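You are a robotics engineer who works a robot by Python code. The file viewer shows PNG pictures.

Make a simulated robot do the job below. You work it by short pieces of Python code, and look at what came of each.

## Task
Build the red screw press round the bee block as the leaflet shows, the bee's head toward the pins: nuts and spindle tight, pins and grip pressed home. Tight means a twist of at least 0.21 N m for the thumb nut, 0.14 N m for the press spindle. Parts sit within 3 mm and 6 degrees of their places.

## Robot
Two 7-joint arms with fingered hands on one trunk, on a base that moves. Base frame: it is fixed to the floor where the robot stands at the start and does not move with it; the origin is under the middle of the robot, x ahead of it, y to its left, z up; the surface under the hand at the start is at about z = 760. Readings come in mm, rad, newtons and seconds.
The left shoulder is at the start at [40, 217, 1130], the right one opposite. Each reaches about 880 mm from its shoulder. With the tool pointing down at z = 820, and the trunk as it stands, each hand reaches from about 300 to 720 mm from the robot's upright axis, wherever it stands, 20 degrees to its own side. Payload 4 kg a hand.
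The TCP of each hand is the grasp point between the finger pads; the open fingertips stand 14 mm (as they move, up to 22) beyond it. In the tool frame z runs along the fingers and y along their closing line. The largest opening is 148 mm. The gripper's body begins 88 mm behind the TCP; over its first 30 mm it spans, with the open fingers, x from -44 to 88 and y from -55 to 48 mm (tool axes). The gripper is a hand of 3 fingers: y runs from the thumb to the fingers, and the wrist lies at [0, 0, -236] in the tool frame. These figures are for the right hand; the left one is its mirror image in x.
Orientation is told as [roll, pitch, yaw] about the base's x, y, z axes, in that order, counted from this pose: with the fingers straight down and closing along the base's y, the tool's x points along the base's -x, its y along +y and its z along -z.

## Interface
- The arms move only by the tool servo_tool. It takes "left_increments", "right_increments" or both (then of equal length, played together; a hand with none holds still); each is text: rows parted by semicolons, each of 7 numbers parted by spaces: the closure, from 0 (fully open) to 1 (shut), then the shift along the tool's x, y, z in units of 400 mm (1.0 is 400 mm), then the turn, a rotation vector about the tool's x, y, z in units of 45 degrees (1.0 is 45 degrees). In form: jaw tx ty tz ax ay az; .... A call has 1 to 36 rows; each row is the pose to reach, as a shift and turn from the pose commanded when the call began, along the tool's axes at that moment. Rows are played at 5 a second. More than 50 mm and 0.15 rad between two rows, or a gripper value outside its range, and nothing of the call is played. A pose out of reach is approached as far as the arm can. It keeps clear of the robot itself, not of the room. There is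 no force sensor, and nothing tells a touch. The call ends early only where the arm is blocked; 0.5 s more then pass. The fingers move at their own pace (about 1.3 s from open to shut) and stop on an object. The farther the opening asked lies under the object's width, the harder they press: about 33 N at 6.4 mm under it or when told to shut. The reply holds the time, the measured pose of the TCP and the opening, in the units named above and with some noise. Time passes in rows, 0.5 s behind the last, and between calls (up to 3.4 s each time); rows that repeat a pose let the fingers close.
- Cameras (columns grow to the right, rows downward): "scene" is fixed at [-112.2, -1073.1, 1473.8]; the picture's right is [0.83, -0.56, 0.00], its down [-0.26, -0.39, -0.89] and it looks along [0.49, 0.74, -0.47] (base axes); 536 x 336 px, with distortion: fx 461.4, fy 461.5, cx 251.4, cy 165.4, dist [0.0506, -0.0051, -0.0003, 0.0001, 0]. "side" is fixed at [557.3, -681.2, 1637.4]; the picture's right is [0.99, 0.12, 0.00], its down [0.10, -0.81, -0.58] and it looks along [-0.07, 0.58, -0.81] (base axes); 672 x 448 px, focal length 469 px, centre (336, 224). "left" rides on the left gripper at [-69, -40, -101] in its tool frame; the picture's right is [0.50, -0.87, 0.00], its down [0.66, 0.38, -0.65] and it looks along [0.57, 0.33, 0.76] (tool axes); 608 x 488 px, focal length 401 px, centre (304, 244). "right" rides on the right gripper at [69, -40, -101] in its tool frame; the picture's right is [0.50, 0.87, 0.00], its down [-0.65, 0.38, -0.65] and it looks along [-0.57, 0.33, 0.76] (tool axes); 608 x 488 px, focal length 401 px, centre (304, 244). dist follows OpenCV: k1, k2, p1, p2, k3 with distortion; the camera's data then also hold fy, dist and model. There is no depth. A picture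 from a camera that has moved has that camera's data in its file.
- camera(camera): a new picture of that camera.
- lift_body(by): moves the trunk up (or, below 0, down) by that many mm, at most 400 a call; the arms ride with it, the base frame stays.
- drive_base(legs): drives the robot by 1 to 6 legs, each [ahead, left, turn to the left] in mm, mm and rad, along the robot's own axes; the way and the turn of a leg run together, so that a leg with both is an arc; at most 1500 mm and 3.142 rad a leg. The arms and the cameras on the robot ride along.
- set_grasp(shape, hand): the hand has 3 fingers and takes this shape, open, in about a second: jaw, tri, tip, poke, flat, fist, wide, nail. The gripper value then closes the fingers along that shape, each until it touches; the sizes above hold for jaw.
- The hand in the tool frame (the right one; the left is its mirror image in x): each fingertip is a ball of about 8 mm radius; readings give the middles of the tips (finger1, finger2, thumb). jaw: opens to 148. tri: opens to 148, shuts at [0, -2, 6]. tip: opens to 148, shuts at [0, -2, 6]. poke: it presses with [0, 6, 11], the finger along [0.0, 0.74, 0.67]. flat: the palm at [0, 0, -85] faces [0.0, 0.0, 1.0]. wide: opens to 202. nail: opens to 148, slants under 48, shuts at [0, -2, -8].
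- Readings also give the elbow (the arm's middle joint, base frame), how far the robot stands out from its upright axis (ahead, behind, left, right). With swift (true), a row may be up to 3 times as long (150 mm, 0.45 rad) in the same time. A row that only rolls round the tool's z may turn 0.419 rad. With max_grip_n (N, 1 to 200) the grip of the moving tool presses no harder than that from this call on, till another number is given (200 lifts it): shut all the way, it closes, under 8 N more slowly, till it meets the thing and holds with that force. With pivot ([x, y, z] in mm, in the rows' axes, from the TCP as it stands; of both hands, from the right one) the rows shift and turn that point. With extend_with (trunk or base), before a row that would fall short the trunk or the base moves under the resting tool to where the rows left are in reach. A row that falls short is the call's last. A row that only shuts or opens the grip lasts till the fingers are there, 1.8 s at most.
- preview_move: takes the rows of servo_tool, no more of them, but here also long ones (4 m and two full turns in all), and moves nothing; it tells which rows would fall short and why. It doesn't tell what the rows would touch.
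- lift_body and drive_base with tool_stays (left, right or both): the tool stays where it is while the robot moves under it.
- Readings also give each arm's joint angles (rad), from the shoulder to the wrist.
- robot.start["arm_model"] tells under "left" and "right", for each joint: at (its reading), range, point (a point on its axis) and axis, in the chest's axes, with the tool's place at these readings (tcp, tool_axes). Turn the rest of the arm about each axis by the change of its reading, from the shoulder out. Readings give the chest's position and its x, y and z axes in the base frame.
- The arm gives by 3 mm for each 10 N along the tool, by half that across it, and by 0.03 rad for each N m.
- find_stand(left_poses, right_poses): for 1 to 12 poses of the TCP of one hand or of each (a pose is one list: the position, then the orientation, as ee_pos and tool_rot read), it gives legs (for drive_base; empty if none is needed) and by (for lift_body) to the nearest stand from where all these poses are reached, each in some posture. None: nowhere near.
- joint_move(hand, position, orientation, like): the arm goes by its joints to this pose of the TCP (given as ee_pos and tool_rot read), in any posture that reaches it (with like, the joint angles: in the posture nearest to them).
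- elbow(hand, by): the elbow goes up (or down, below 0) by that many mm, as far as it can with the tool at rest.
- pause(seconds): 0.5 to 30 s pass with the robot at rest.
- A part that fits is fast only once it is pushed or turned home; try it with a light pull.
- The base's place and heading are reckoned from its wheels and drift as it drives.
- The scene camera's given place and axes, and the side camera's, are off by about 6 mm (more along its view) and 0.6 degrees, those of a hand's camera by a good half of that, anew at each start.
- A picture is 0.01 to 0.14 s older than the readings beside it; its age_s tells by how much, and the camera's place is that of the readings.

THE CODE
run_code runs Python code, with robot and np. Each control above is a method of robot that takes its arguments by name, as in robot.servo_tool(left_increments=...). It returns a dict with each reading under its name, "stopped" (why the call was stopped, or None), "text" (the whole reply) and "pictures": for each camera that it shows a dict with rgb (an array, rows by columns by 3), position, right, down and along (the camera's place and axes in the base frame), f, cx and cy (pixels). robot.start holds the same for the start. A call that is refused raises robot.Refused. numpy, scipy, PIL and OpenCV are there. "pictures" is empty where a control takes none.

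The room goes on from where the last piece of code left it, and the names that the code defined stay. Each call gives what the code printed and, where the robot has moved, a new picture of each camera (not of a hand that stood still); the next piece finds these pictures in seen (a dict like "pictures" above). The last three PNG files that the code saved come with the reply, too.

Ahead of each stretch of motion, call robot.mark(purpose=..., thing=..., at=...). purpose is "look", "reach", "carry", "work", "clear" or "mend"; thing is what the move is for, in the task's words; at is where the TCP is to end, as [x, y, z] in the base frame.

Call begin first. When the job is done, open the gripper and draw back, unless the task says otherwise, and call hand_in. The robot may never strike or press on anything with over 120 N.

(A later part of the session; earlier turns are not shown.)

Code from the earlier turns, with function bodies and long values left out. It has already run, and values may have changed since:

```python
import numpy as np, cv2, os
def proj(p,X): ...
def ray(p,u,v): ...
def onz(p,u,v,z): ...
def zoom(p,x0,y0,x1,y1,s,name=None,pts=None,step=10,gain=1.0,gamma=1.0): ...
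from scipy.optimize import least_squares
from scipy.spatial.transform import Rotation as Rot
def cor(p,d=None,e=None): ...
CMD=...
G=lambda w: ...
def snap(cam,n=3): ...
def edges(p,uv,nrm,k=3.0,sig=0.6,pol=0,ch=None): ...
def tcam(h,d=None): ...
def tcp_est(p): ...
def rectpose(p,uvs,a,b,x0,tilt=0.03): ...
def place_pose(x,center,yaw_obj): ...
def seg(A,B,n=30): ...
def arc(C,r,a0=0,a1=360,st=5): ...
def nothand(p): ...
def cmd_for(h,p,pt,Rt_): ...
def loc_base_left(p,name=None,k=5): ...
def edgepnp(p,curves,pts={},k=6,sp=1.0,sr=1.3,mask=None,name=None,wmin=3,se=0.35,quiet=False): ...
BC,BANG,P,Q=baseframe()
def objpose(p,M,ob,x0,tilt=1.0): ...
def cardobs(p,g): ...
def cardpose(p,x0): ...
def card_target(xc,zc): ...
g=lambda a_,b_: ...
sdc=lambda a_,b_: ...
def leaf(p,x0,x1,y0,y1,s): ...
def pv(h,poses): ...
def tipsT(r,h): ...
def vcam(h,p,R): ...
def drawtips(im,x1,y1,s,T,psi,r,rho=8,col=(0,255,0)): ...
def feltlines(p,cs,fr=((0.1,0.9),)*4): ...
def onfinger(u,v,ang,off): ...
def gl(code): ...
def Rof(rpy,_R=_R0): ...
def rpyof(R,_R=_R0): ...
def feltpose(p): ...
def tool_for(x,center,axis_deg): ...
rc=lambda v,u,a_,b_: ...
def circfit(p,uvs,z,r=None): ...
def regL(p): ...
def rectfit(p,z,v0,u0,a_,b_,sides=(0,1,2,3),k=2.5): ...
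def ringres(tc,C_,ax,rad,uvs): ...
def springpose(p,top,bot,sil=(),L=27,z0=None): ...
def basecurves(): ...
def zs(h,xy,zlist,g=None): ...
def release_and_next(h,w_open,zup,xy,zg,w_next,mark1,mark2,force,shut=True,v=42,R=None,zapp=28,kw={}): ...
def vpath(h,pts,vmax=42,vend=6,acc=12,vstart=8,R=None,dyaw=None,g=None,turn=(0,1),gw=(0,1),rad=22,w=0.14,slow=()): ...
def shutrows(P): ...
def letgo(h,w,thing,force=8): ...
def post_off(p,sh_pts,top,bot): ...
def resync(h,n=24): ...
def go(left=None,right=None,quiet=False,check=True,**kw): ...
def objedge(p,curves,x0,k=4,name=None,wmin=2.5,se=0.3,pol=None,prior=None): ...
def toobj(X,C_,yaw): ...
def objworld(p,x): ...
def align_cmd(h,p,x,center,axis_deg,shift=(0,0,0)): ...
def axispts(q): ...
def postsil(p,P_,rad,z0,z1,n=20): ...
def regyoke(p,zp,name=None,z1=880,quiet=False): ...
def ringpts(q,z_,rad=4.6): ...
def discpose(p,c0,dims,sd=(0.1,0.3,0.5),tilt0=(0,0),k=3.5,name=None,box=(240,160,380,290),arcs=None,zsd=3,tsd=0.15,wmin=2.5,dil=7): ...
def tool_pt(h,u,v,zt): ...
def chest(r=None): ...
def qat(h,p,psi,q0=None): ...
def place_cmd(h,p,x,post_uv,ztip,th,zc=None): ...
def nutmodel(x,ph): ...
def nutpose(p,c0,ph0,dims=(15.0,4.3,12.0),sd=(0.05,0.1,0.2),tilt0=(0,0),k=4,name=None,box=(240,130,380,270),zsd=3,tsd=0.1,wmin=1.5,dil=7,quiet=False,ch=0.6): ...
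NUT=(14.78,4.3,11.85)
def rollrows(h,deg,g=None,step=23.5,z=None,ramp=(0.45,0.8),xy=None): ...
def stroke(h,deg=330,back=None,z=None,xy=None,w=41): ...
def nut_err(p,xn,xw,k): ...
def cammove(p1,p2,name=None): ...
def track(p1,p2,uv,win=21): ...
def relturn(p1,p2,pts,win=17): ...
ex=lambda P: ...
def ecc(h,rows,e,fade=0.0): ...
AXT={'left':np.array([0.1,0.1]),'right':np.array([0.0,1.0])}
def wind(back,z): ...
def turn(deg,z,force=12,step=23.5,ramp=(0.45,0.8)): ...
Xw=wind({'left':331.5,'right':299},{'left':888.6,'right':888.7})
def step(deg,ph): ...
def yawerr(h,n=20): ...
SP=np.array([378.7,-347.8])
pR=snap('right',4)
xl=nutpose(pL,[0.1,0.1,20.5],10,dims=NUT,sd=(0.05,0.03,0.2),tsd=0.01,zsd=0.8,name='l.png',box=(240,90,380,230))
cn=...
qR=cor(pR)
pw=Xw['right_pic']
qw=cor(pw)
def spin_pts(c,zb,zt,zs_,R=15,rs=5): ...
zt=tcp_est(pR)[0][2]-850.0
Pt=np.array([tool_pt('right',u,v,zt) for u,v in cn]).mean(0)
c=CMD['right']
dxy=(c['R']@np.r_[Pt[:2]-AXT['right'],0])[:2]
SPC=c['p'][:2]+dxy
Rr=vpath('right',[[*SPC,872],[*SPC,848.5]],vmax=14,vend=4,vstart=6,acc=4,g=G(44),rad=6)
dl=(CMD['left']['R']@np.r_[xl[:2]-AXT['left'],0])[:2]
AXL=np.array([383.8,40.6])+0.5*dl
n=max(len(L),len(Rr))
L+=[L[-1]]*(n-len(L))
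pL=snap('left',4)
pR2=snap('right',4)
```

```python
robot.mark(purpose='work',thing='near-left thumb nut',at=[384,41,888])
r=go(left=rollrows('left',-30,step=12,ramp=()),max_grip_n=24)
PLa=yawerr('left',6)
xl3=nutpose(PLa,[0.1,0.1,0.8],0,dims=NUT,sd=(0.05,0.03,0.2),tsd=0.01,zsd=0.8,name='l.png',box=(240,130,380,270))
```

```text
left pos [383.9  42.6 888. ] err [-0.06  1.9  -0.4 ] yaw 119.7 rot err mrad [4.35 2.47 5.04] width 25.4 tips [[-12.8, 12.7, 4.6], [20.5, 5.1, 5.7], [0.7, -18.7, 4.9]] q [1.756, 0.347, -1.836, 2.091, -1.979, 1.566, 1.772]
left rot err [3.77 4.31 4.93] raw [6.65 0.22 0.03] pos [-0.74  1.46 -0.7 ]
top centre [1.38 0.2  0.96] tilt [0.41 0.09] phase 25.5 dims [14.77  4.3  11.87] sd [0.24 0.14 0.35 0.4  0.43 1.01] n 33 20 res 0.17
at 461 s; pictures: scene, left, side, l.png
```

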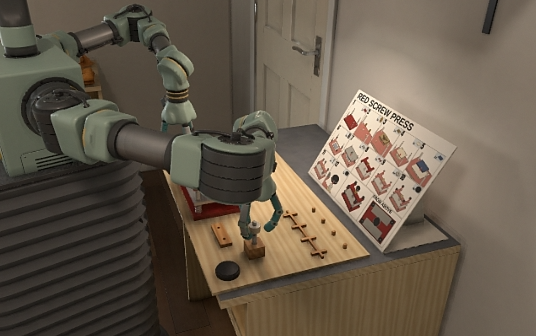

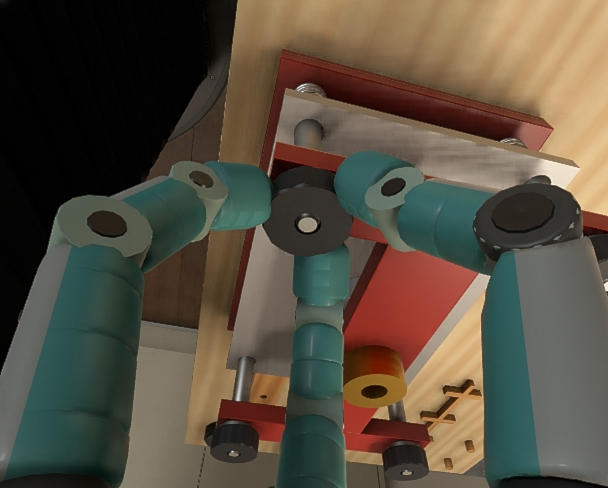

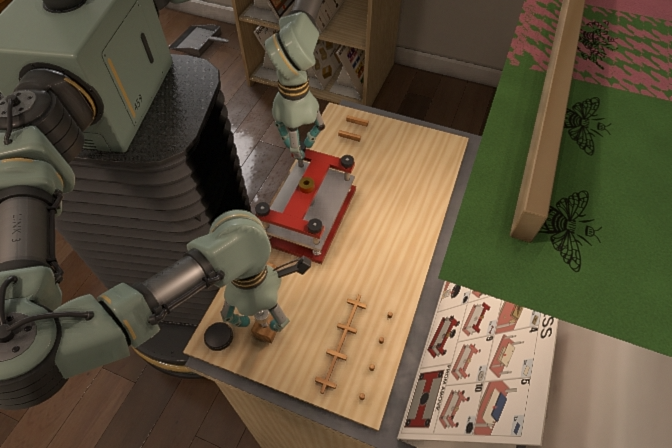

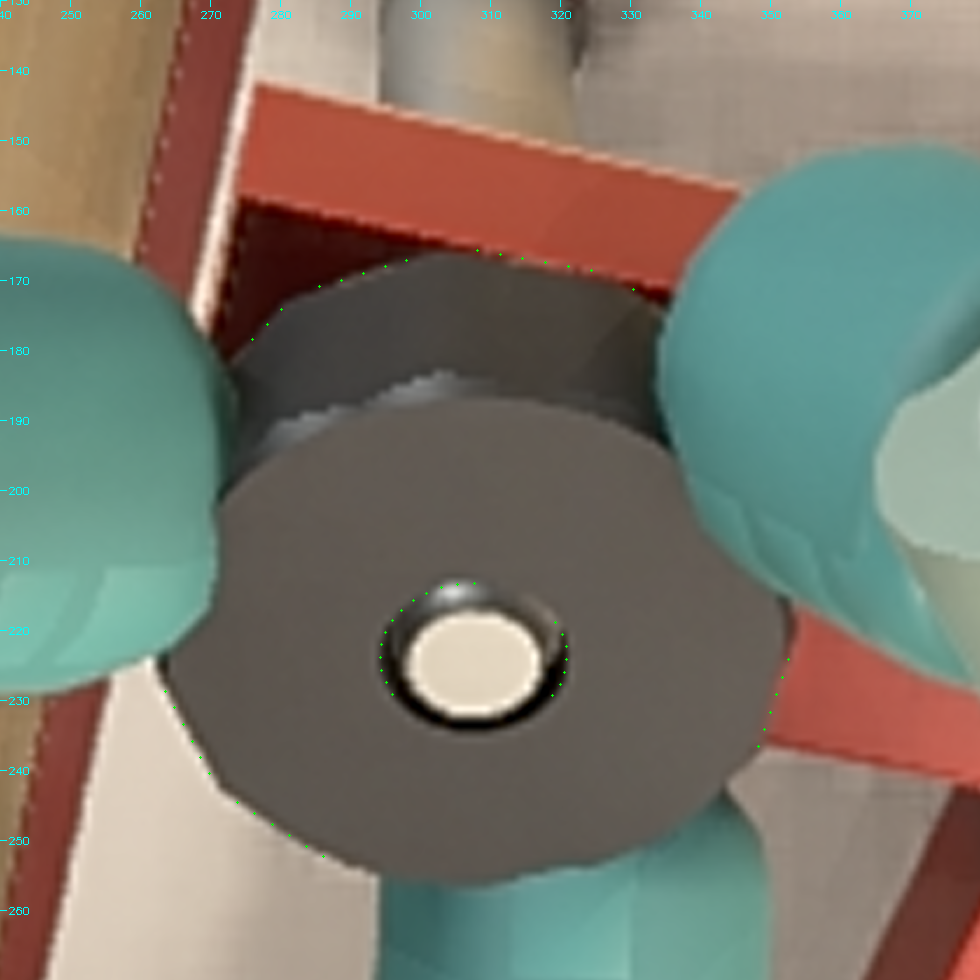

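```python
def spinpose(p,c0,ph0=15,dims=(14.1,15.2,5.8),sd=(0.1,0.5,0.3),tilt0=(0,0),k=4,name=None,box=(230,100,370,290),zsd=2,tsd=0.1,wmin=1.2,dil=7,rod=(34,46),quiet=False,s=6):
    """spindle in the tool frame: centre of the collar's upper 12-gon, tilt, phase, (corner radius, collar height, rod radius)"""
    tc=tcam(p['cam']); a0=np.arctan2(*(tc['position'][:2]-np.array(c0)[:2])[::-1])
    def geom(x):
        R_,H,rr=x[6:9]; A=[];B=[];K=[]
        for kf in range(12):
            t0=x[5]+kf*np.pi/6; t1=t0+np.pi/6; tm=np.radians(ph0)+kf*np.pi/6+np.pi/12; cs=np.cos(tm-a0)
            s_=np.linspace(0.2,0.8,5)[:,None]; P0=np.array([np.cos(t0),np.sin(t0),0])*R_; P1=np.array([np.cos(t1),np.sin(t1),0])*R_
            A.append(P0+s_*(P1-P0)); B.append(np.tile(P1-P0,(5,1))/7.3); K+=[0]*5
            if cs>0.4: A.append(P0+s_*(P1-P0)+[0,0,H]); B.append(np.tile(P1-P0,(5,1))/7.3); K+=[1]*5
        if rod:
            zz=np.arange(rod[0],rod[1],1.0)
            for sg in (-1,1):
                a=a0+sg*np.radians(86); A.append(np.c_[np.full(len(zz),rr*np.cos(a)),np.full(len(zz),rr*np.sin(a)),zz]); B.append(np.tile([0,0,1.],(len(zz),1))); K+=[2]*len(zz)
        Rm=Rot.from_rotvec([x[3],x[4],0]); return Rm.apply(np.vstack(A))+x[:3],Rm.apply(np.vstack(B)),np.array(K)
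    x0=np.r_[c0,tilt0,np.radians(ph0),dims]; x=x0.copy(); S=np.r_[5,5,zsd,tsd,tsd,0.3,sd]
    im=np.asarray(p['rgb']); teal=cv2.dilate(((im[...,1]>im[...,0]+5)&(im[...,1]>18)).astype(np.uint8),np.ones((dil,dil)))
    for it,kk in enumerate((k,k*0.7,2,1.6)):
        X,T,K=geom(x); uv=proj(tc,X); t_=proj(tc,X+T*0.01)-uv; t_/=np.linalg.norm(t_,axis=1)[:,None]; N=np.c_[t_[:,1],-t_[:,0]]
        E_,w=edges(p,uv,N,kk); m=(w>wmin)&(teal[np.clip(uv[:,1].astype(int),0,487),np.clip(uv[:,0].astype(int),0,607)]==0)
        for j in range(4):
            r0=((proj(tc,geom(x)[0])-E_)*N).sum(1)[m]; rw=1/np.sqrt(1+(r0/(2.0 if it==0 else 0.5))**2)
            s_=least_squares(lambda y:np.r_[((proj(tc,geom(y)[0])-E_)*N).sum(1)[m]*rw/0.4,(y-x0)/S],x); x=s_.x
    res=((proj(tc,geom(x)[0])-E_)*N).sum(1); cov=np.linalg.inv(s_.jac.T@s_.jac)
    if not quiet: print('top centre',x[:3],'tilt',np.degrees(x[3:5]),'phase',round(np.degrees(x[5])%30,1),'dims',x[6:],'sd',np.sqrt(np.diag(cov))[:6]*[1,1,1,57,57,57],'n',[int((m&(K==i)).sum()) for i in range(3)],'res',np.median(np.abs(res[m])).round(2))
    if name: zoom(p,*box,s,name,proj(tc,geom(x)[0])[m],step=10,gain=1.2)
    return x
x1=spinpose(pR,[-1.17,-1.97,34.16],rod=None,tsd=0.005,zsd=1,name='a.png',box=(230,90,370,230))
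x2=spinpose(pR2,[0.2,1.0,-1.8],rod=(36,48),tsd=0.02,zsd=1,name='b.png',box=(230,130,370,290))
```

```text
top centre [-1.03 -1.91 33.94] tilt [-0.27  0.25] phase 13.4 dims [14.1  15.66  5.8 ] sd [0.38 0.19 0.69 0.23 0.23 0.87] n [38, 25, 0] res 0.19
top centre [-0.62  0.98 -0.93] tilt [0.22 1.35] phase 13.4 dims [13.97 16.76  5.72] sd [0.42 0.23 0.57 0.17 0.28 0.79] n [45, 25, 20] res 0.27
at 461 s; pictures: a.png, b.png
```

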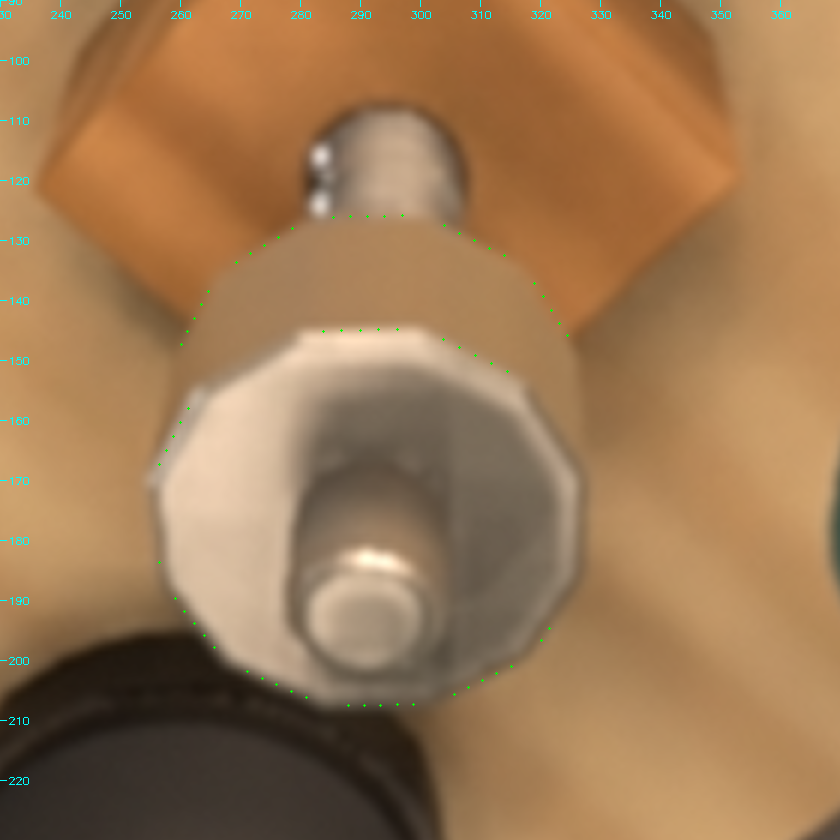

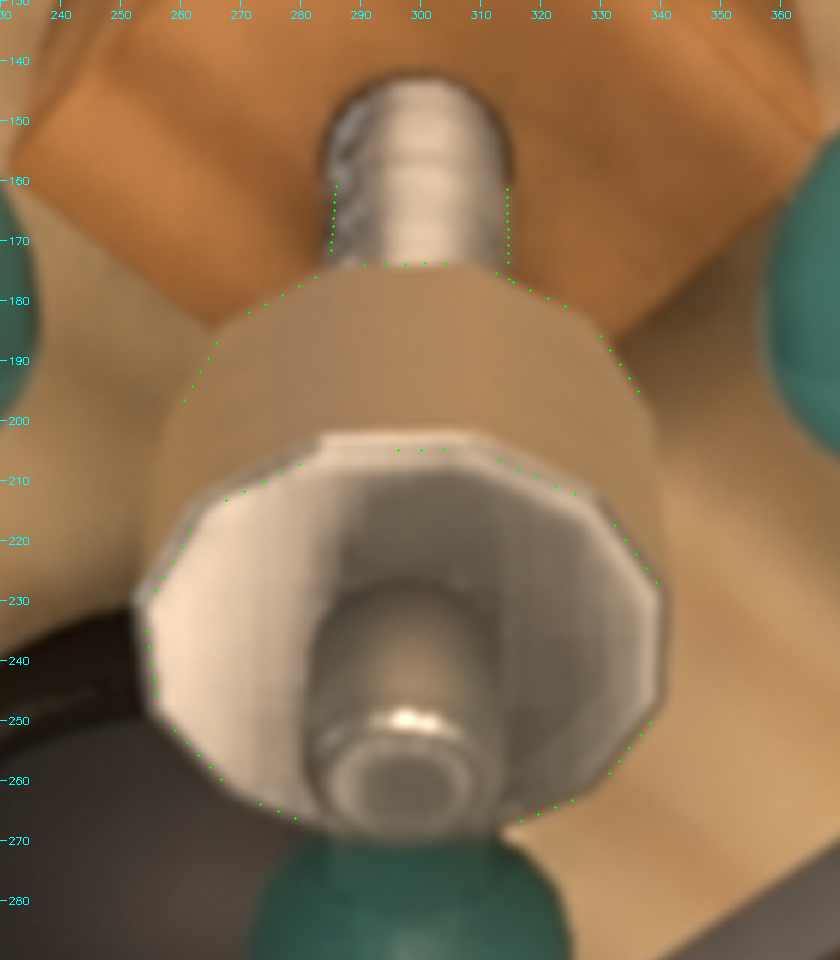

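```python
robot.mark(purpose='reach',thing='press spindle',at=np.round(CMD['right']['p']).tolist())
r=go(left=[(CMD['left']['p'],CMD['left']['R'],G(44))],right=[(CMD['right']['p'],CMD['right']['R'],1.0)],max_grip_n=14)
PLb=yawerr('left',4); pR3=snap('right',4)
x3=spinpose(pR3,[0.3,0.6,-1.3],rod=(36,48),tsd=0.02,zsd=1,k=2.5,name='b.png',box=(230,130,370,290),dims=(14.1,15.6,5.75))
```

```text
left pos [384.5  41.  889.9] err [0.54 0.3  1.5 ] yaw 119.2 rot err mrad [ 3.    2.83 -3.96] width 45.4 tips [[-25.2, 15.5, 6.2], [25.5, 15.2, 5.8], [0.1, -29.6, 5.0]] q [1.758, 0.346, -1.834, 2.089, -1.977, 1.566, 1.763]
right pos [ 378.9 -345.6  847.2] err [ 1.37 -0.77 -1.3 ] yaw 179.9 rot err mrad [ 6.   2.  -1.6] width 23.8 tips [[18.3, 9.9, 4.0], [-16.7, 10.6, 5.7], [0.2, -17.2, 6.3]] q [1.676, 1.218, -1.89, 2.171, -2.155, 1.63, -1.1]
left rot err [ 2.73  2.94 -2.88] raw [ 5.6  -1.17 -7.78] pos [ 0.17 -0.14  0.58]
top centre [-0.2   0.25 -0.78] tilt [-1.53 -0.9 ] phase 12.6 dims [14.06 16.38  5.03] sd [0.43 0.26 0.61 0.24 0.42 1.37] n [23, 9, 10] res 0.38
at 463 s; pictures: scene, right, left, side, b.png
```

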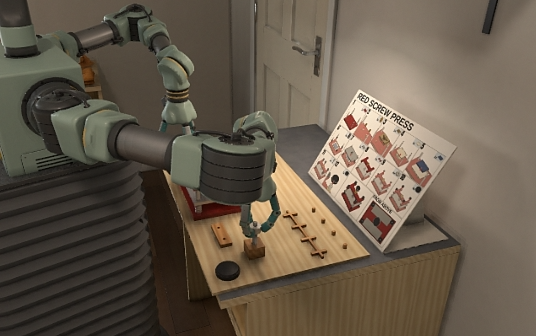

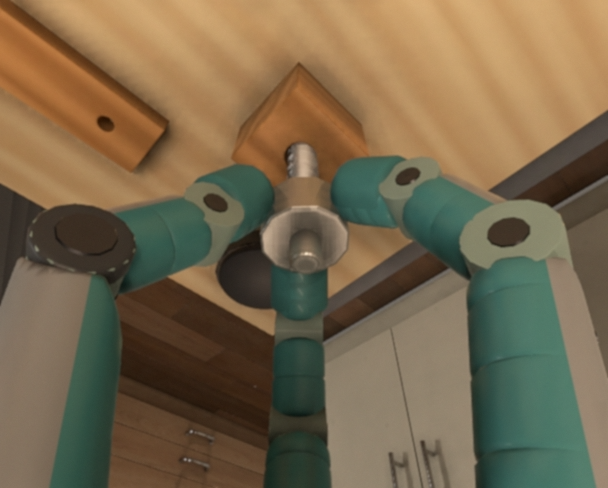

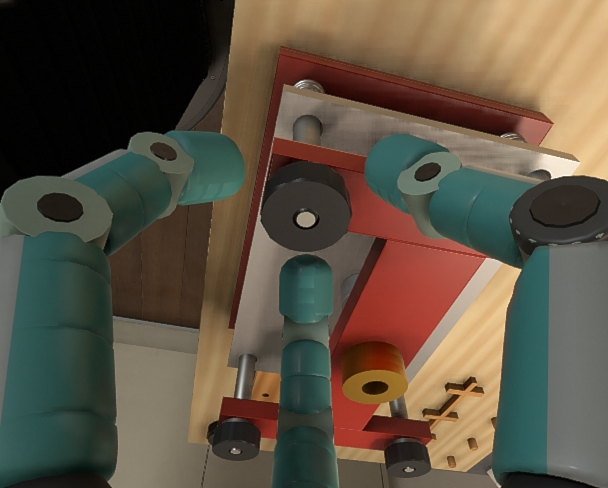

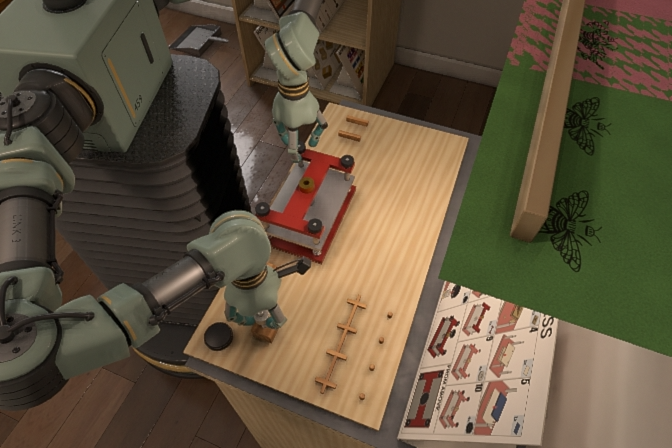

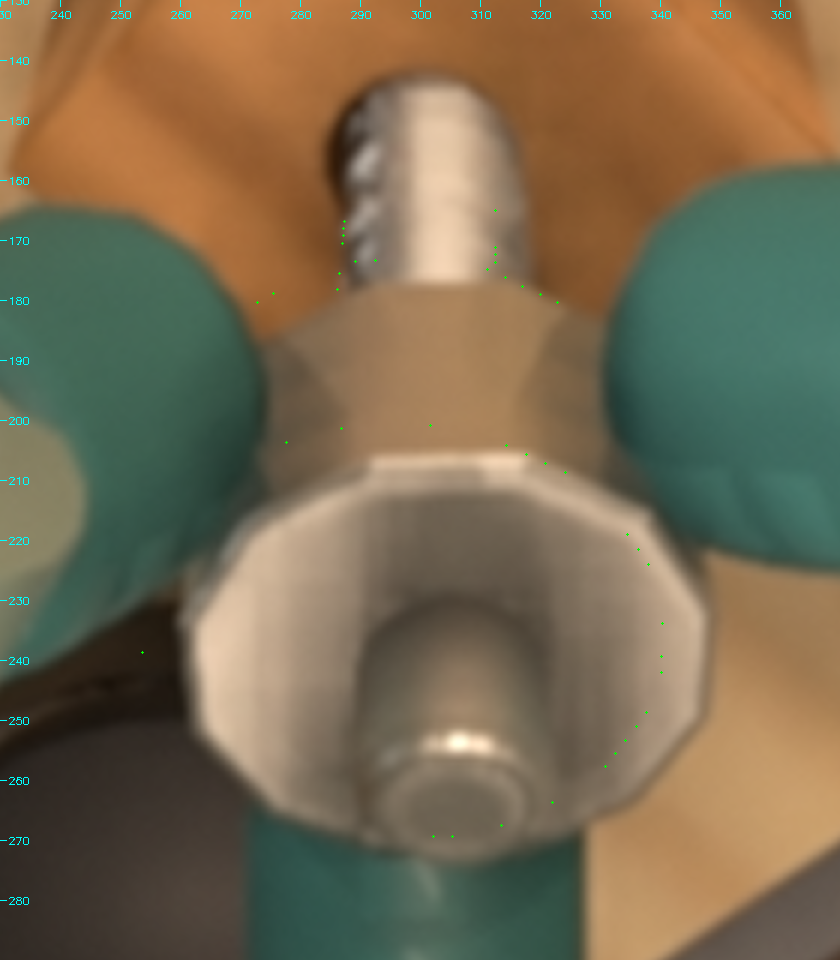

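```python
print(tool_pt('right',304.5,240.5,-1.3),tool_pt('right',301.5,157,50))
x3=spinpose(pR3,tool_pt('right',304.5,238.5,-1.3),tilt0=(0.04,0.01),rod=(36,48),tsd=0.03,zsd=1,k=2.5,name='b.png',box=(230,130,370,290),dims=(14.1,15.6,5.75),sd=(0.05,0.3,0.1))
```

```text
[ 0.39  2.69 -1.3 ] [ 0.89  1.12 50.  ]
top centre [-0.41  3.04 -0.3 ] tilt [0.3  0.19] phase 14.7 dims [14.08 15.82  5.75] sd [0.27 0.17 0.38 0.22 0.36 0.92] n [32, 14, 20] res 0.22
at 463 s; pictures: b.png
```

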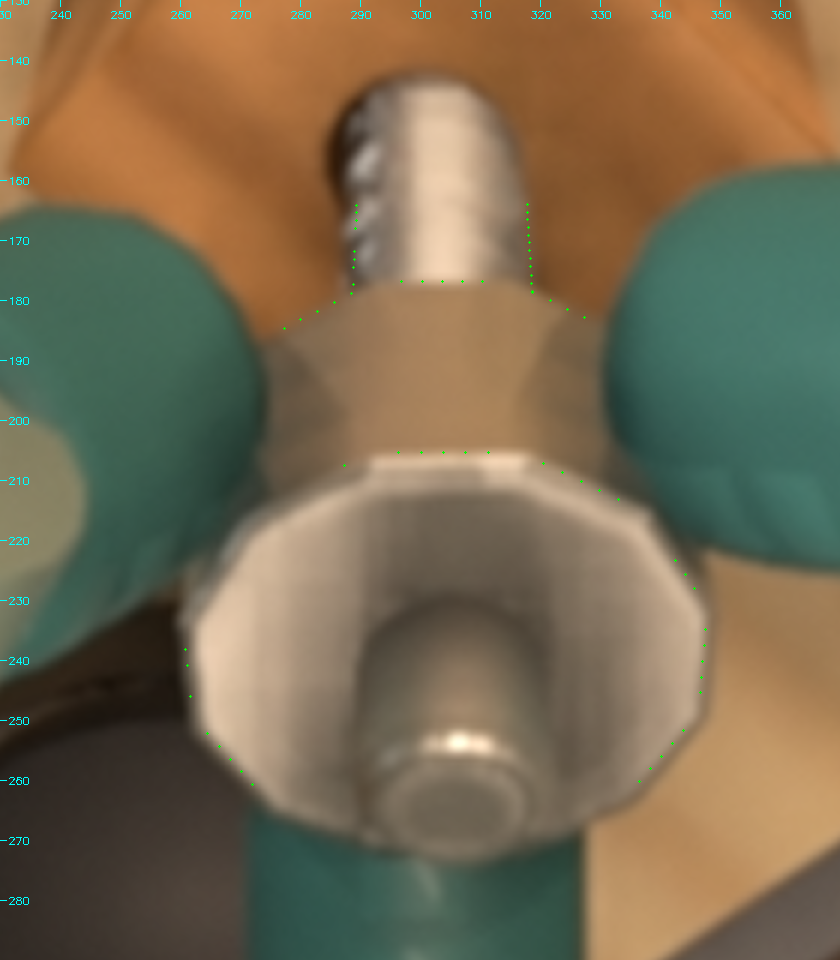

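```python
robot.mark(purpose='carry',thing='press spindle',at=[*np.round(BC[:2]),975])
c=CMD['right']['p']; xy=c[:2]+[0,1.2]
Rr=[(np.array([c[0],c[1]+1.2*min(1,i/1.),c[2]+d]),CMD['right']['R'],1.0) for i,d in enumerate([1.5,5,11,19,28,38,48,56],1)]
cl=CMD['left']['p']
L=vpath('left',[[cl[0],cl[1],930],[345,150,950]],vmax=30,vend=8,rad=20)
print(len(L))
r=go(left=L,right=Rr)
pR4=snap('right',4); zoom(pR4,230,90,370,290,5,'b.png',gain=1.2);
```

```text
7
left pos [346.4 150.  949.7] err [ 1.4  0.  -0.3] yaw 119.2 rot err mrad [ 3.    2.83 -3.96] width 45.4 tips [[-25.2, 15.5, 6.2], [25.5, 15.2, 5.8], [0.1, -29.6, 5.0]] q [1.934, 0.688, -1.817, 2.354, -1.873, 1.639, 1.634]
right pos [ 377.1 -342.8  905.7] err [-0.43  0.83  1.2 ] yaw 179.9 rot err mrad [ 6.   2.  -1.6] width 23.5 tips [[18.3, 9.9, 4.0], [-16.3, 10.6, 5.3], [0.2, -17.2, 6.3]] q [1.806, 1.229, -1.84, 2.189, -2.091, 1.789, -1.176]
at 465 s; pictures: scene, right, left, side, b.png
```

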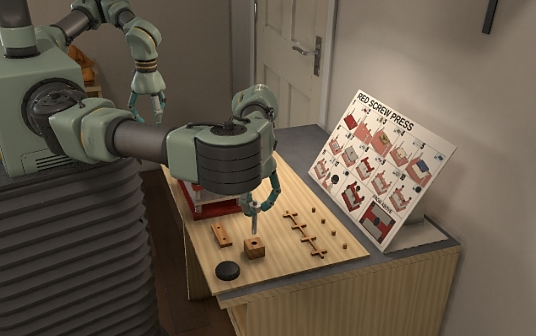

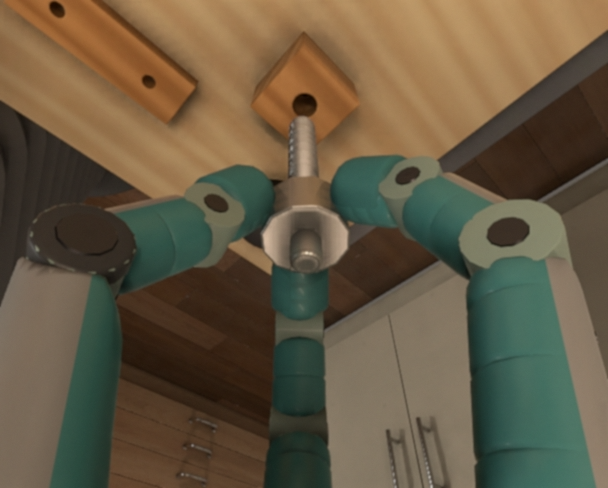

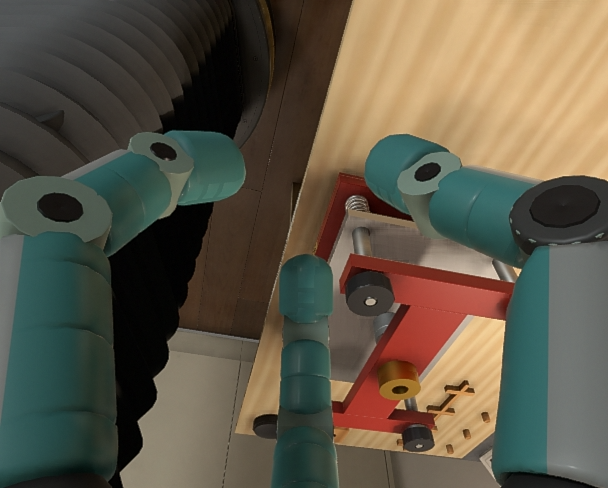

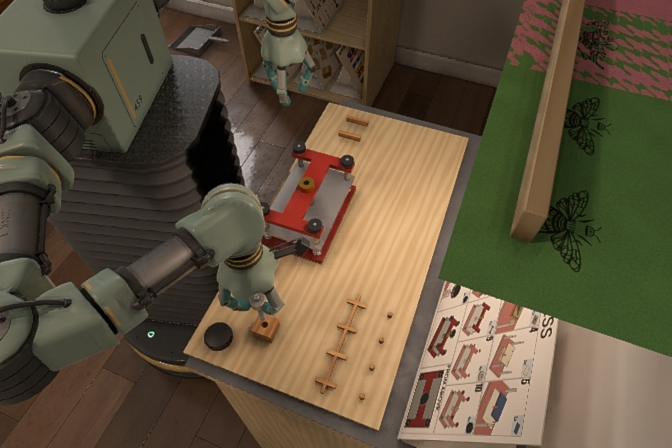

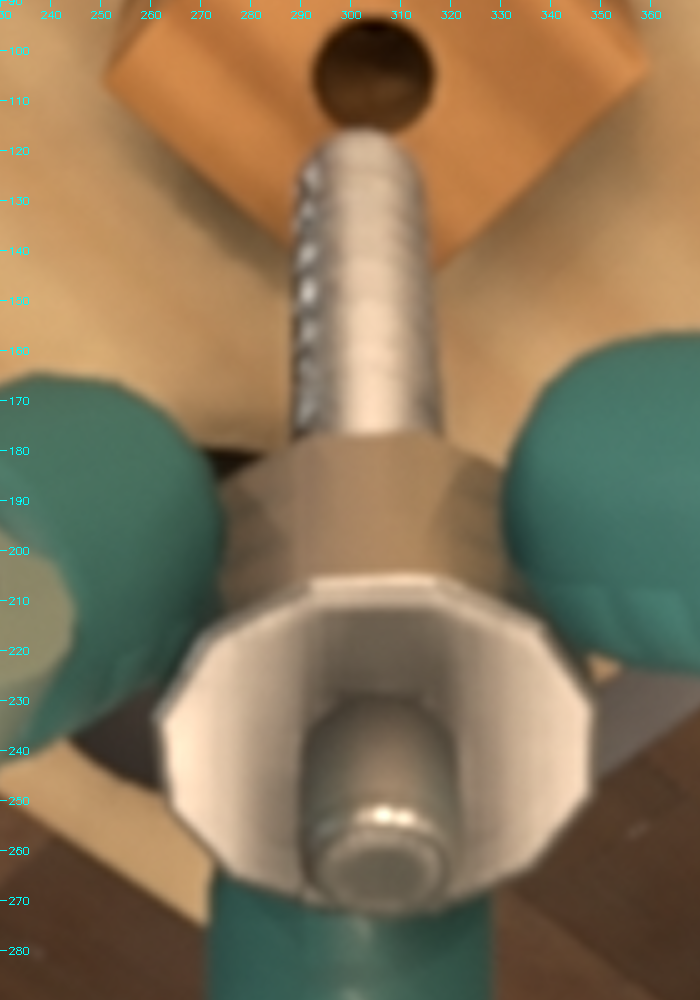

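```python
x4=spinpose(pR4,x3[:3],tilt0=(0.0,0.0),rod=(38,72),tsd=0.03,zsd=1,k=2.5,name='b.png',box=(230,100,370,290),dims=(14.1,15.7,5.75),sd=(0.05,0.3,0.2),s=5)
for z in (72,76,80,84): print(z,tool_pt('right',302,115.5,z))
sc=snap('scene',4); zoom(sc,230,185,285,260,14,'a.png',proj(cor(sc),np.array([[379,-348.5,z] for z in (798.5,820,825,830,835,840)])),gain=1.3);
```

```text
top centre [-0.32  3.56  0.  ] tilt [ 0.37 -1.05] phase 13.1 dims [14.07 16.24  6.07] sd [0.28 0.16 0.38 0.21 0.32 0.95] n [33, 13, 64] res 0.29
72 [ 8.07 -2.81 72.  ]
76 [ 6.59 -1.98 76.  ]
80 [ 5.11 -1.14 80.  ]
84 [ 3.63 -0.31 84.  ]
at 465 s; pictures: b.png, a.png
```

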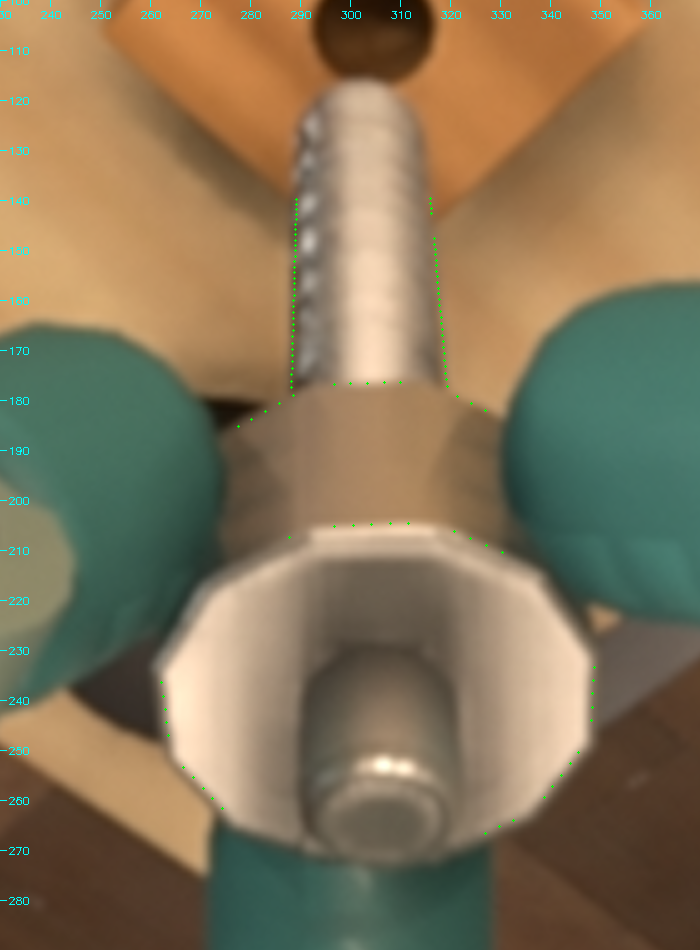

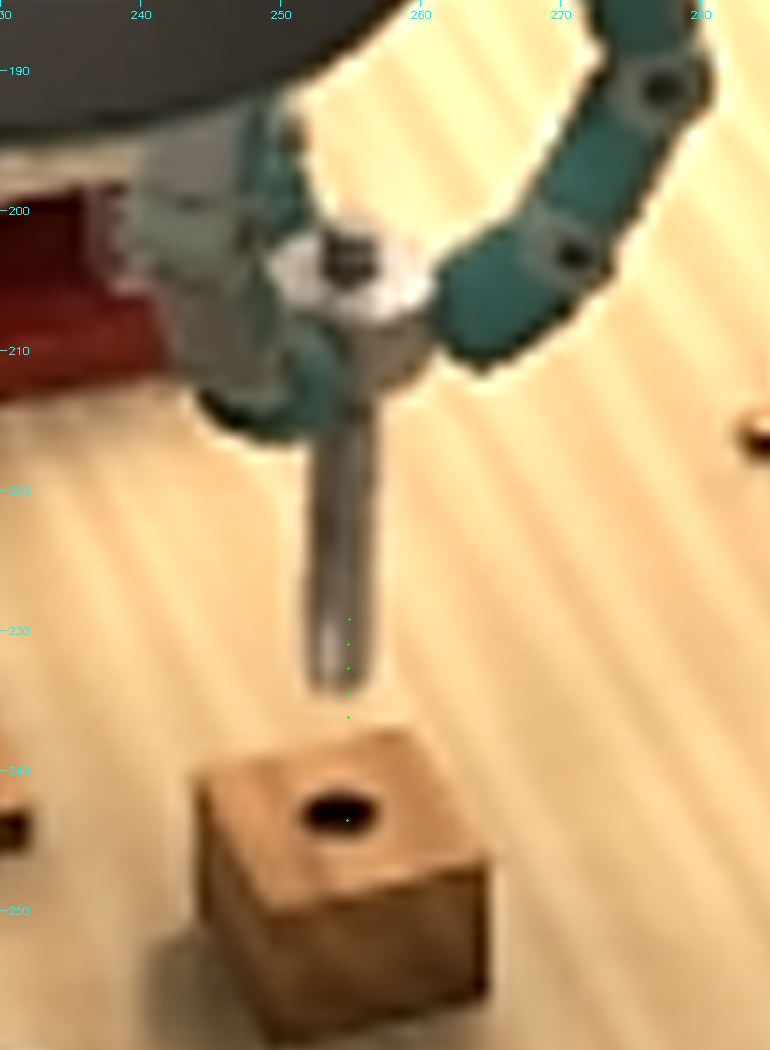

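```python
c=CMD['right']['p']; T=np.array([415.4,-63.1])
Rr=vpath('right',[[c[0]+3,c[1]+20,982],[*T,982],[*T,971.5]],vmax=30,vend=3,vstart=12,acc=6,dyaw=130,turn=(0,0.93),rad=40)
print(len(Rr),[np.round(a[0]) .tolist() for a in Rr[::3]])
robot.mark(purpose='carry',thing='press spindle',at=[415,-63,971])
r=go(right=Rr)
pR5=snap('right',6); pL5=snap('left',6)
zoom(pR5,240,60,370,290,4.5,'b.png',gain=1.3); zoom(pL5,360,340,440,488,7,'a.png',gain=1.2);
```

```text
19 [[378.0, -340.0, 919.0], [381.0, -318.0, 971.0], [389.0, -263.0, 982.0], [396.0, -205.0, 982.0], [404.0, -148.0, 982.0], [412.0, -90.0, 982.0], [415.0, -63.0, 972.0]]
right pos [414.4 -62.5 971. ] err [-1.   0.6 -0.5] yaw -49.9 rot err mrad [4.35 1.04 1.66] width 23.7 tips [[18.3, 9.9, 4.0], [-17.8, 10.7, 4.8], [0.8, -17.2, 4.8]] q [1.922, 0.415, -1.77, 1.991, -1.805, 1.667, -2.826]
at 470 s; pictures: scene, right, side, b.png, a.png
```

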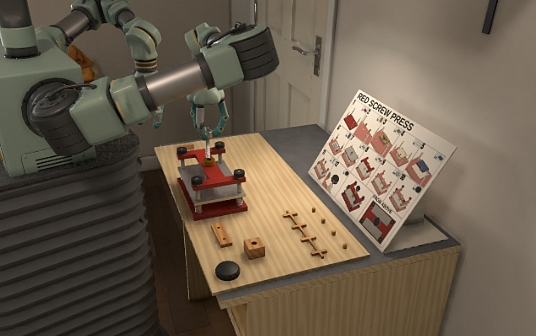

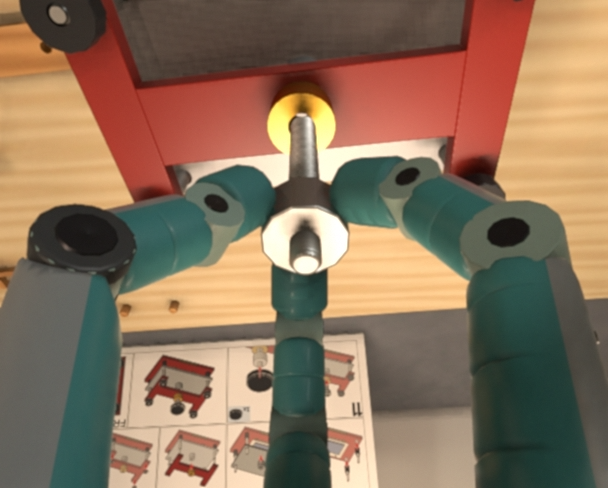

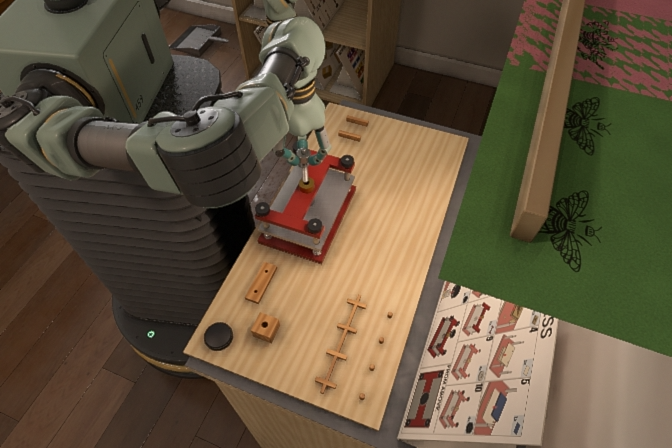

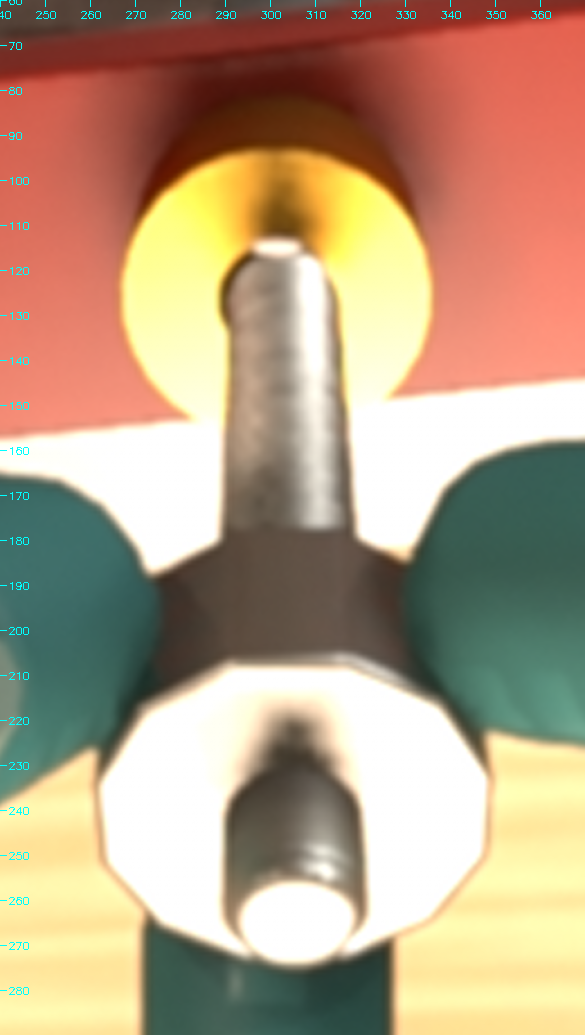

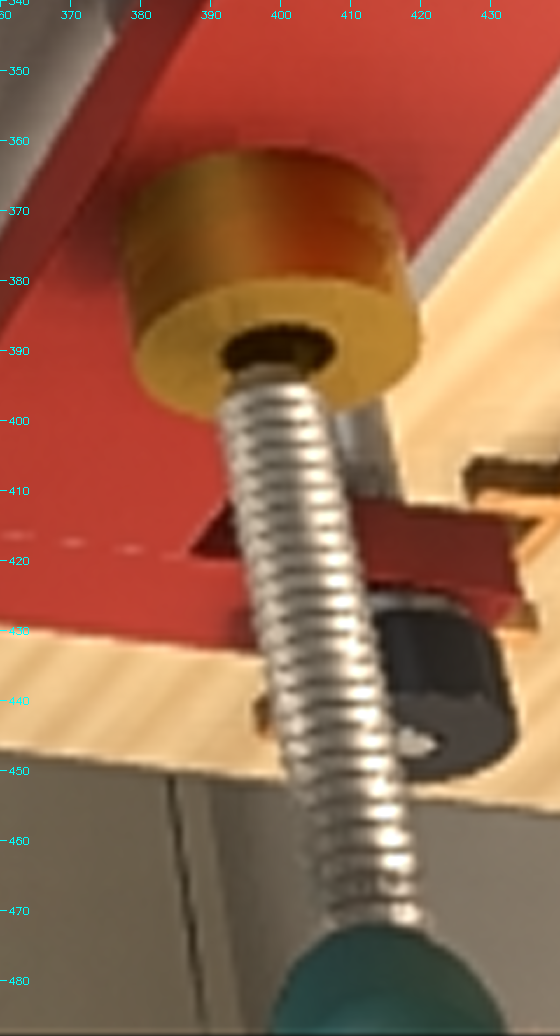

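```python
def ringfit(p,c0,r,z,k=3,arcs=((0,360),),wmin=2):
    q=cor(p); th=np.radians(np.concatenate([np.arange(a,b,5.) for a,b in arcs])); x=np.r_[c0,r]
    W=lambda x,t:proj(q,np.c_[x[0]+x[2]*np.cos(t),x[1]+x[2]*np.sin(t),np.full(len(t),z)])
    for kk in (k,2,1.5):
        uv=W(x,th); t_=W(x,th+1e-3)-uv; t_/=np.linalg.norm(t_,axis=1)[:,None]; N=np.c_[t_[:,1],-t_[:,0]]
        E_,w=edges(p,uv,N,kk); m=w>wmin
        s_=least_squares(lambda y:((W(y,th)-E_)*N).sum(1)[m],x,loss='soft_l1',f_scale=0.25); x=s_.x
    print('ring',x,'n',m.sum(),'res',np.median(np.abs(s_.fun)).round(2)); return x,W(x,th)[m]
def rodedges(p,rows,ul,ur,k=2.5):
    out=[]
    for v,a,b in zip(rows,ul,ur):
        E_,w=edges(p,np.array([[a,v],[b,v]]),np.array([[1.,0],[1.,0]]),k); out.append([v,E_[0,0],E_[1,0],w[0],w[1]])
    return np.array(out)
cL0=onz(cor(pL5),399.5,390.3,887)[:2]; cR0=onz(cor(pR5),301.3,124.8,887)[:2]; print(cL0,cR0)
nL,uvL=ringfit(pL5,cL0,16,887,arcs=((-40,220),)); hL,uvhL=ringfit(pL5,cL0,6.5,887,arcs=((-30,200),))
nR,uvR=ringfit(pR5,cR0,16,887,arcs=((20,310),))
v=np.arange(399,470,2.); eL=rodedges(pL5,v,391.4+(v-399)*0.205,406.5+(v-399)*0.2,k=2)
v=np.arange(136,177,2.); eR=rodedges(pR5,v,291+(v-136)*-0.045,315.5+(v-136)*0.085,k=2)
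print(np.round(np.c_[eL[:,0],(eL[:,1]+eL[:,2])/2,eL[:,2]-eL[:,1]],1).T); print(np.round(np.c_[eR[:,0],(eR[:,1]+eR[:,2])/2,eR[:,2]-eR[:,1]],1).T)
zoom(pL5,370,370,430,480,10,'a.png',np.vstack([uvL,uvhL,eL[:,[1,0]],eL[:,[2,0]]]),gain=1.2); zoom(pR5,255,80,350,190,9,'b.png',np.vstack([uvR,eR[:,[1,0]],eR[:,[2,0]]]));
```

```text
[419.19 -65.7 ] [418.6  -63.76]
ring [419.39 -65.94  16.08] n 50 res 0.1
ring [419.4 -66.    6.4] n 46 res 0.01
ring [419.74 -64.1   16.25] n 57 res 0.12
[[399.  401.  403.  405.  407.  409.  411.  413.  415.  417.  419.  421.  423.  425.  427.  429.  431.  433.  435.  437.  439.  441.  443.  445.  447.  449.
  451.  453.  455.  457.  459.  461.  463.  465.  467.  469. ]
 [398.1 399.  400.1 399.6 400.3 401.  400.9 401.8 401.9 401.9 402.8 404.2 402.7 403.7 405.2 404.5 405.6 405.5 405.9 407.2 406.  406.7 406.5 409.2 407.  408.1
  408.2 408.9 411.2 411.1 410.8 411.2 411.7 412.3 412.9 413.4]
 [ 14.1  14.5  13.3  15.2  14.9  15.7  15.8  16.   16.3  15.9  16.   15.1  15.6  15.3  15.2  16.8  16.8  15.8  16.4  15.5  16.8  15.4  15.4  12.7  14.4  16.2
   14.2  15.2  12.6  12.3  12.9  11.9  14.3  12.8  11.6  11.8]]
[[136.  138.  140.  142.  144.  146.  148.  150.  152.  154.  156.  158.  160.  162.  164.  166.  168.  170.  172.  174.  176. ]
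 [303.4 303.5 303.5 303.5 303.5 303.6 303.5 303.7 303.6 303.7 303.6 303.6 303.7 303.8 303.9 303.9 303.9 304.  304.  304.1 304.1]
 [ 26.1  26.1  26.3  26.3  26.5  26.8  27.1  27.4  28.   28.   28.2  28.4  28.6  28.9  29.   29.   29.2  29.3  29.6  30.1  30.3]]
at 470 s; pictures: a.png, b.png
```

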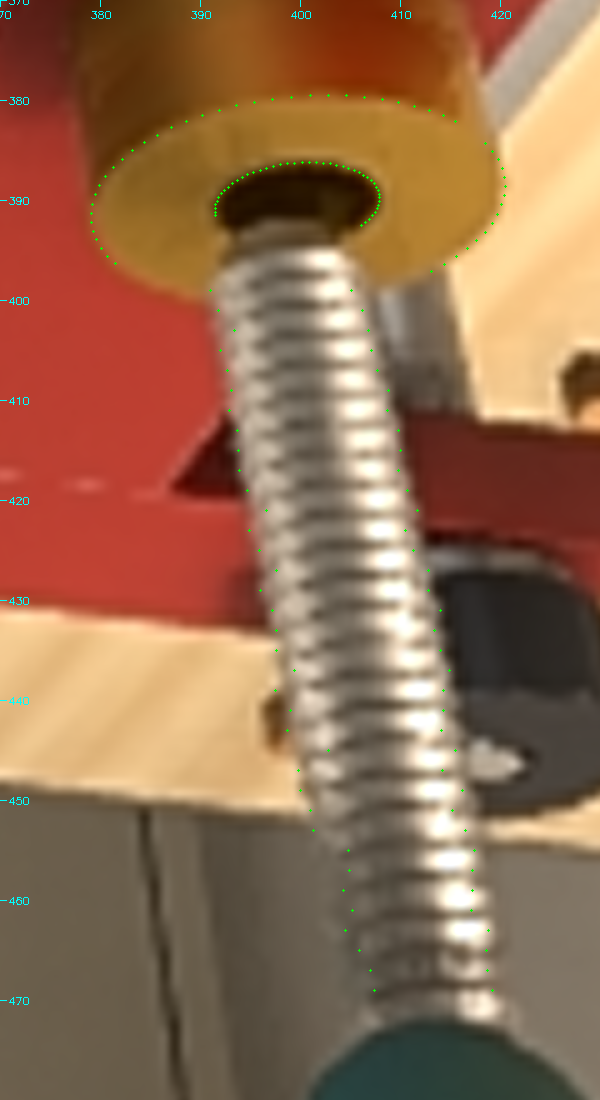

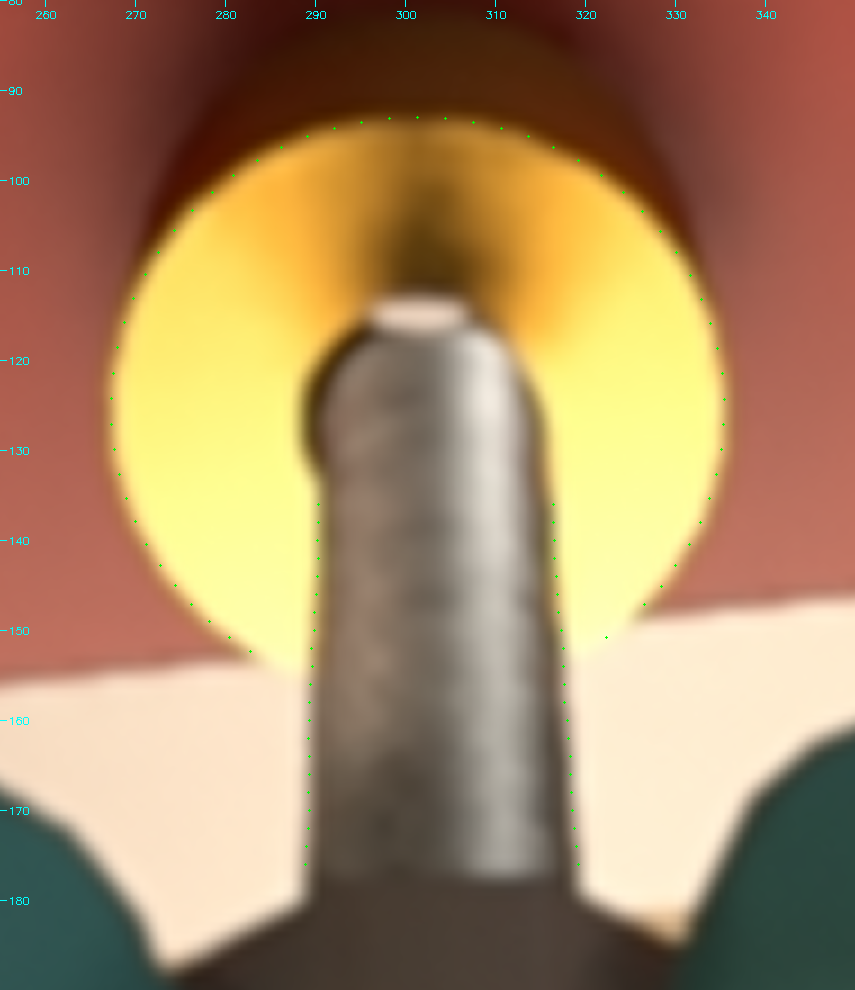

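```python
def axis2(pL,lineL,nLxy,pR_,lineR,nRxy,z0=887):
    A=[];b=[]
    for p,line,n in ((pL,lineL,nLxy),(pR_,lineR,nRxy)):
        q=cor(p); d1,d2=[ray(q,u,v) for u,v in line]; N=np.cross(d1,d2); N/=np.linalg.norm(N); o=q['position']-np.r_[n,z0]
        A.append(N); b.append(N@o)
    A=np.array(A); b=np.array(b); f=lambda h:np.linalg.solve(A[:,:2],b-A[:,2]*h)
    return f
m=(eL[:,2]-eL[:,1]>14)&(eL[:,0]<452); cl=np.polyfit(eL[m,0],(eL[m,1]+eL[m,2])/2,1); cr=np.polyfit(eR[:,0],(eR[:,1]+eR[:,2])/2,1)
f=axis2(pL5,[(np.polyval(cl,v),v) for v in (400,450)],nL[:2],pR5,[(np.polyval(cr,v),v) for v in (136,176)],nR[:2])
for h_ in (0,6,30,84): print(h_,f(h_))
print('tilt deg',np.degrees((f(60)-f(0))/60))
Tt,Rt=tcp_est(pR5); print(Tt-CMD['right']['p'],'collar top rel nut',Tt+Rt@x4[:3]-np.r_[nR[:2],887])
qL=cor(pL5)
for h_ in (3,4,5,6,7): print(h_,proj(qL,np.array([[nL[0]+f(h_)[0]-1,nL[1]+f(h_)[1]+4.4,887+h_]])))
prof=np.array([cv2.getRectSubPix(pL5['rgb'].mean(2).astype(np.float32),(5,1),(float(np.polyval(cl,v)-0.5),float(v-0.5))).mean() for v in np.arange(394,472,0.25)]); vv=np.arange(394,472,0.25)
from scipy.signal import find_peaks
pk=vv[find_peaks(-prof,prominence=8)[0]]; hs=np.arange(0,80,0.05); vs=proj(qL,np.array([[nL[0]+f(h_)[0]-1.4,nL[1]+f(h_)[1]+5.6,887+h_] for h_ in hs]))[:,1]; print(np.diff(np.interp(pk,vs,hs)).round(2),np.diff(np.interp(pk,vs,hs)).mean())
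```

```text
0 [-2.34  1.71]
6 [-2.31  1.72]
30 [-2.2   1.77]
84 [-1.96  1.89]
tilt deg [0.26 0.13]
[ 1.48 -1.65  0.  ] collar top rel nut [ 0.07  1.41 84.51]
3 [[397.25 389.97]]
4 [[397.48 391.18]]
5 [[397.71 392.39]]
6 [[397.94 393.6 ]]
7 [[398.17 394.82]]
[2.4  2.37 2.34 2.31 2.29 2.26 2.23 2.21 2.18 2.16 2.13 2.81 2.08 2.06 2.03 2.68 1.98 2.61 1.93 2.55 2.51 1.86] 2.2719766388793796
at 470 s; pictures: none, as the robot has not moved
```

```python
T=CMD['right']['p'][:2]-f(3)
r=go(right=[(np.r_[T,969.8],CMD['right']['R'],1.0),(np.r_[T,968.6],CMD['right']['R'],1.0)])
def spin_off(show=True):
    global pR6,pL6
    pR6=snap('right',6); pL6=snap('left',6)
    nL_,uvL=ringfit(pL6,nL[:2],16,887,arcs=((-40,220),)); nR_,uvR=ringfit(pR6,nR[:2],16.2,887,arcs=((20,310),))
    qL=cor(pL6); a=proj(qL,np.array([[*nL_[:2],887+h_] for h_ in (10,55)])); c0=np.polyfit(a[:,1],a[:,0],1)
    v=np.arange(399,450,1.); eL=rodedges(pL6,v,np.polyval(c0,v)-7.6,np.polyval(c0,v)+7.9,k=2.5)
    v=np.arange(136,177,2.); eR_=rodedges(pR6,v,eR[:,1],eR[:,2],k=2)
    m=(eL[:,2]-eL[:,1]>14.3); cl=np.polyfit(eL[m,0],(eL[m,1]+eL[m,2])/2,1); cr=np.polyfit(eR_[:,0],(eR_[:,1]+eR_[:,2])/2,1)
    f=axis2(pL6,[(np.polyval(cl,v),v) for v in (400,450)],nL_[:2],pR6,[(np.polyval(cr,v),v) for v in (136,176)],nR_[:2])
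    print('axis at 0,30,80',f(0),f(30),f(80),m.sum())
    zoom(pL6,370,370,430,480,9,'a.png',np.vstack([uvL,eL[m][:,[1,0]],eL[m][:,[2,0]]]),gain=1.2); zoom(pR6,255,80,350,190,9,'b.png',np.vstack([uvR,eR_[:,[1,0]],eR_[:,[2,0]]]))
    return f
f2=spin_off()
```

```text
right pos [418.2 -65.1 967.8] err [ 0.47 -0.29 -0.8 ] yaw -49.9 rot err mrad [4.35 1.04 1.66] width 23.7 tips [[18.3, 9.9, 4.0], [-17.8, 10.7, 4.8], [0.8, -17.2, 4.8]] q [1.916, 0.419, -1.777, 1.986, -1.808, 1.663, -2.833]
ring [419.35 -66.01  16.07] n 49 res 0.09
ring [419.79 -63.8   16.3 ] n 57 res 0.04
axis at 0,30,80 [-0.21  0.06] [ 0.46 -0.03] [ 1.59 -0.17] 34
at 471 s; pictures: scene, side, a.png, b.png
```

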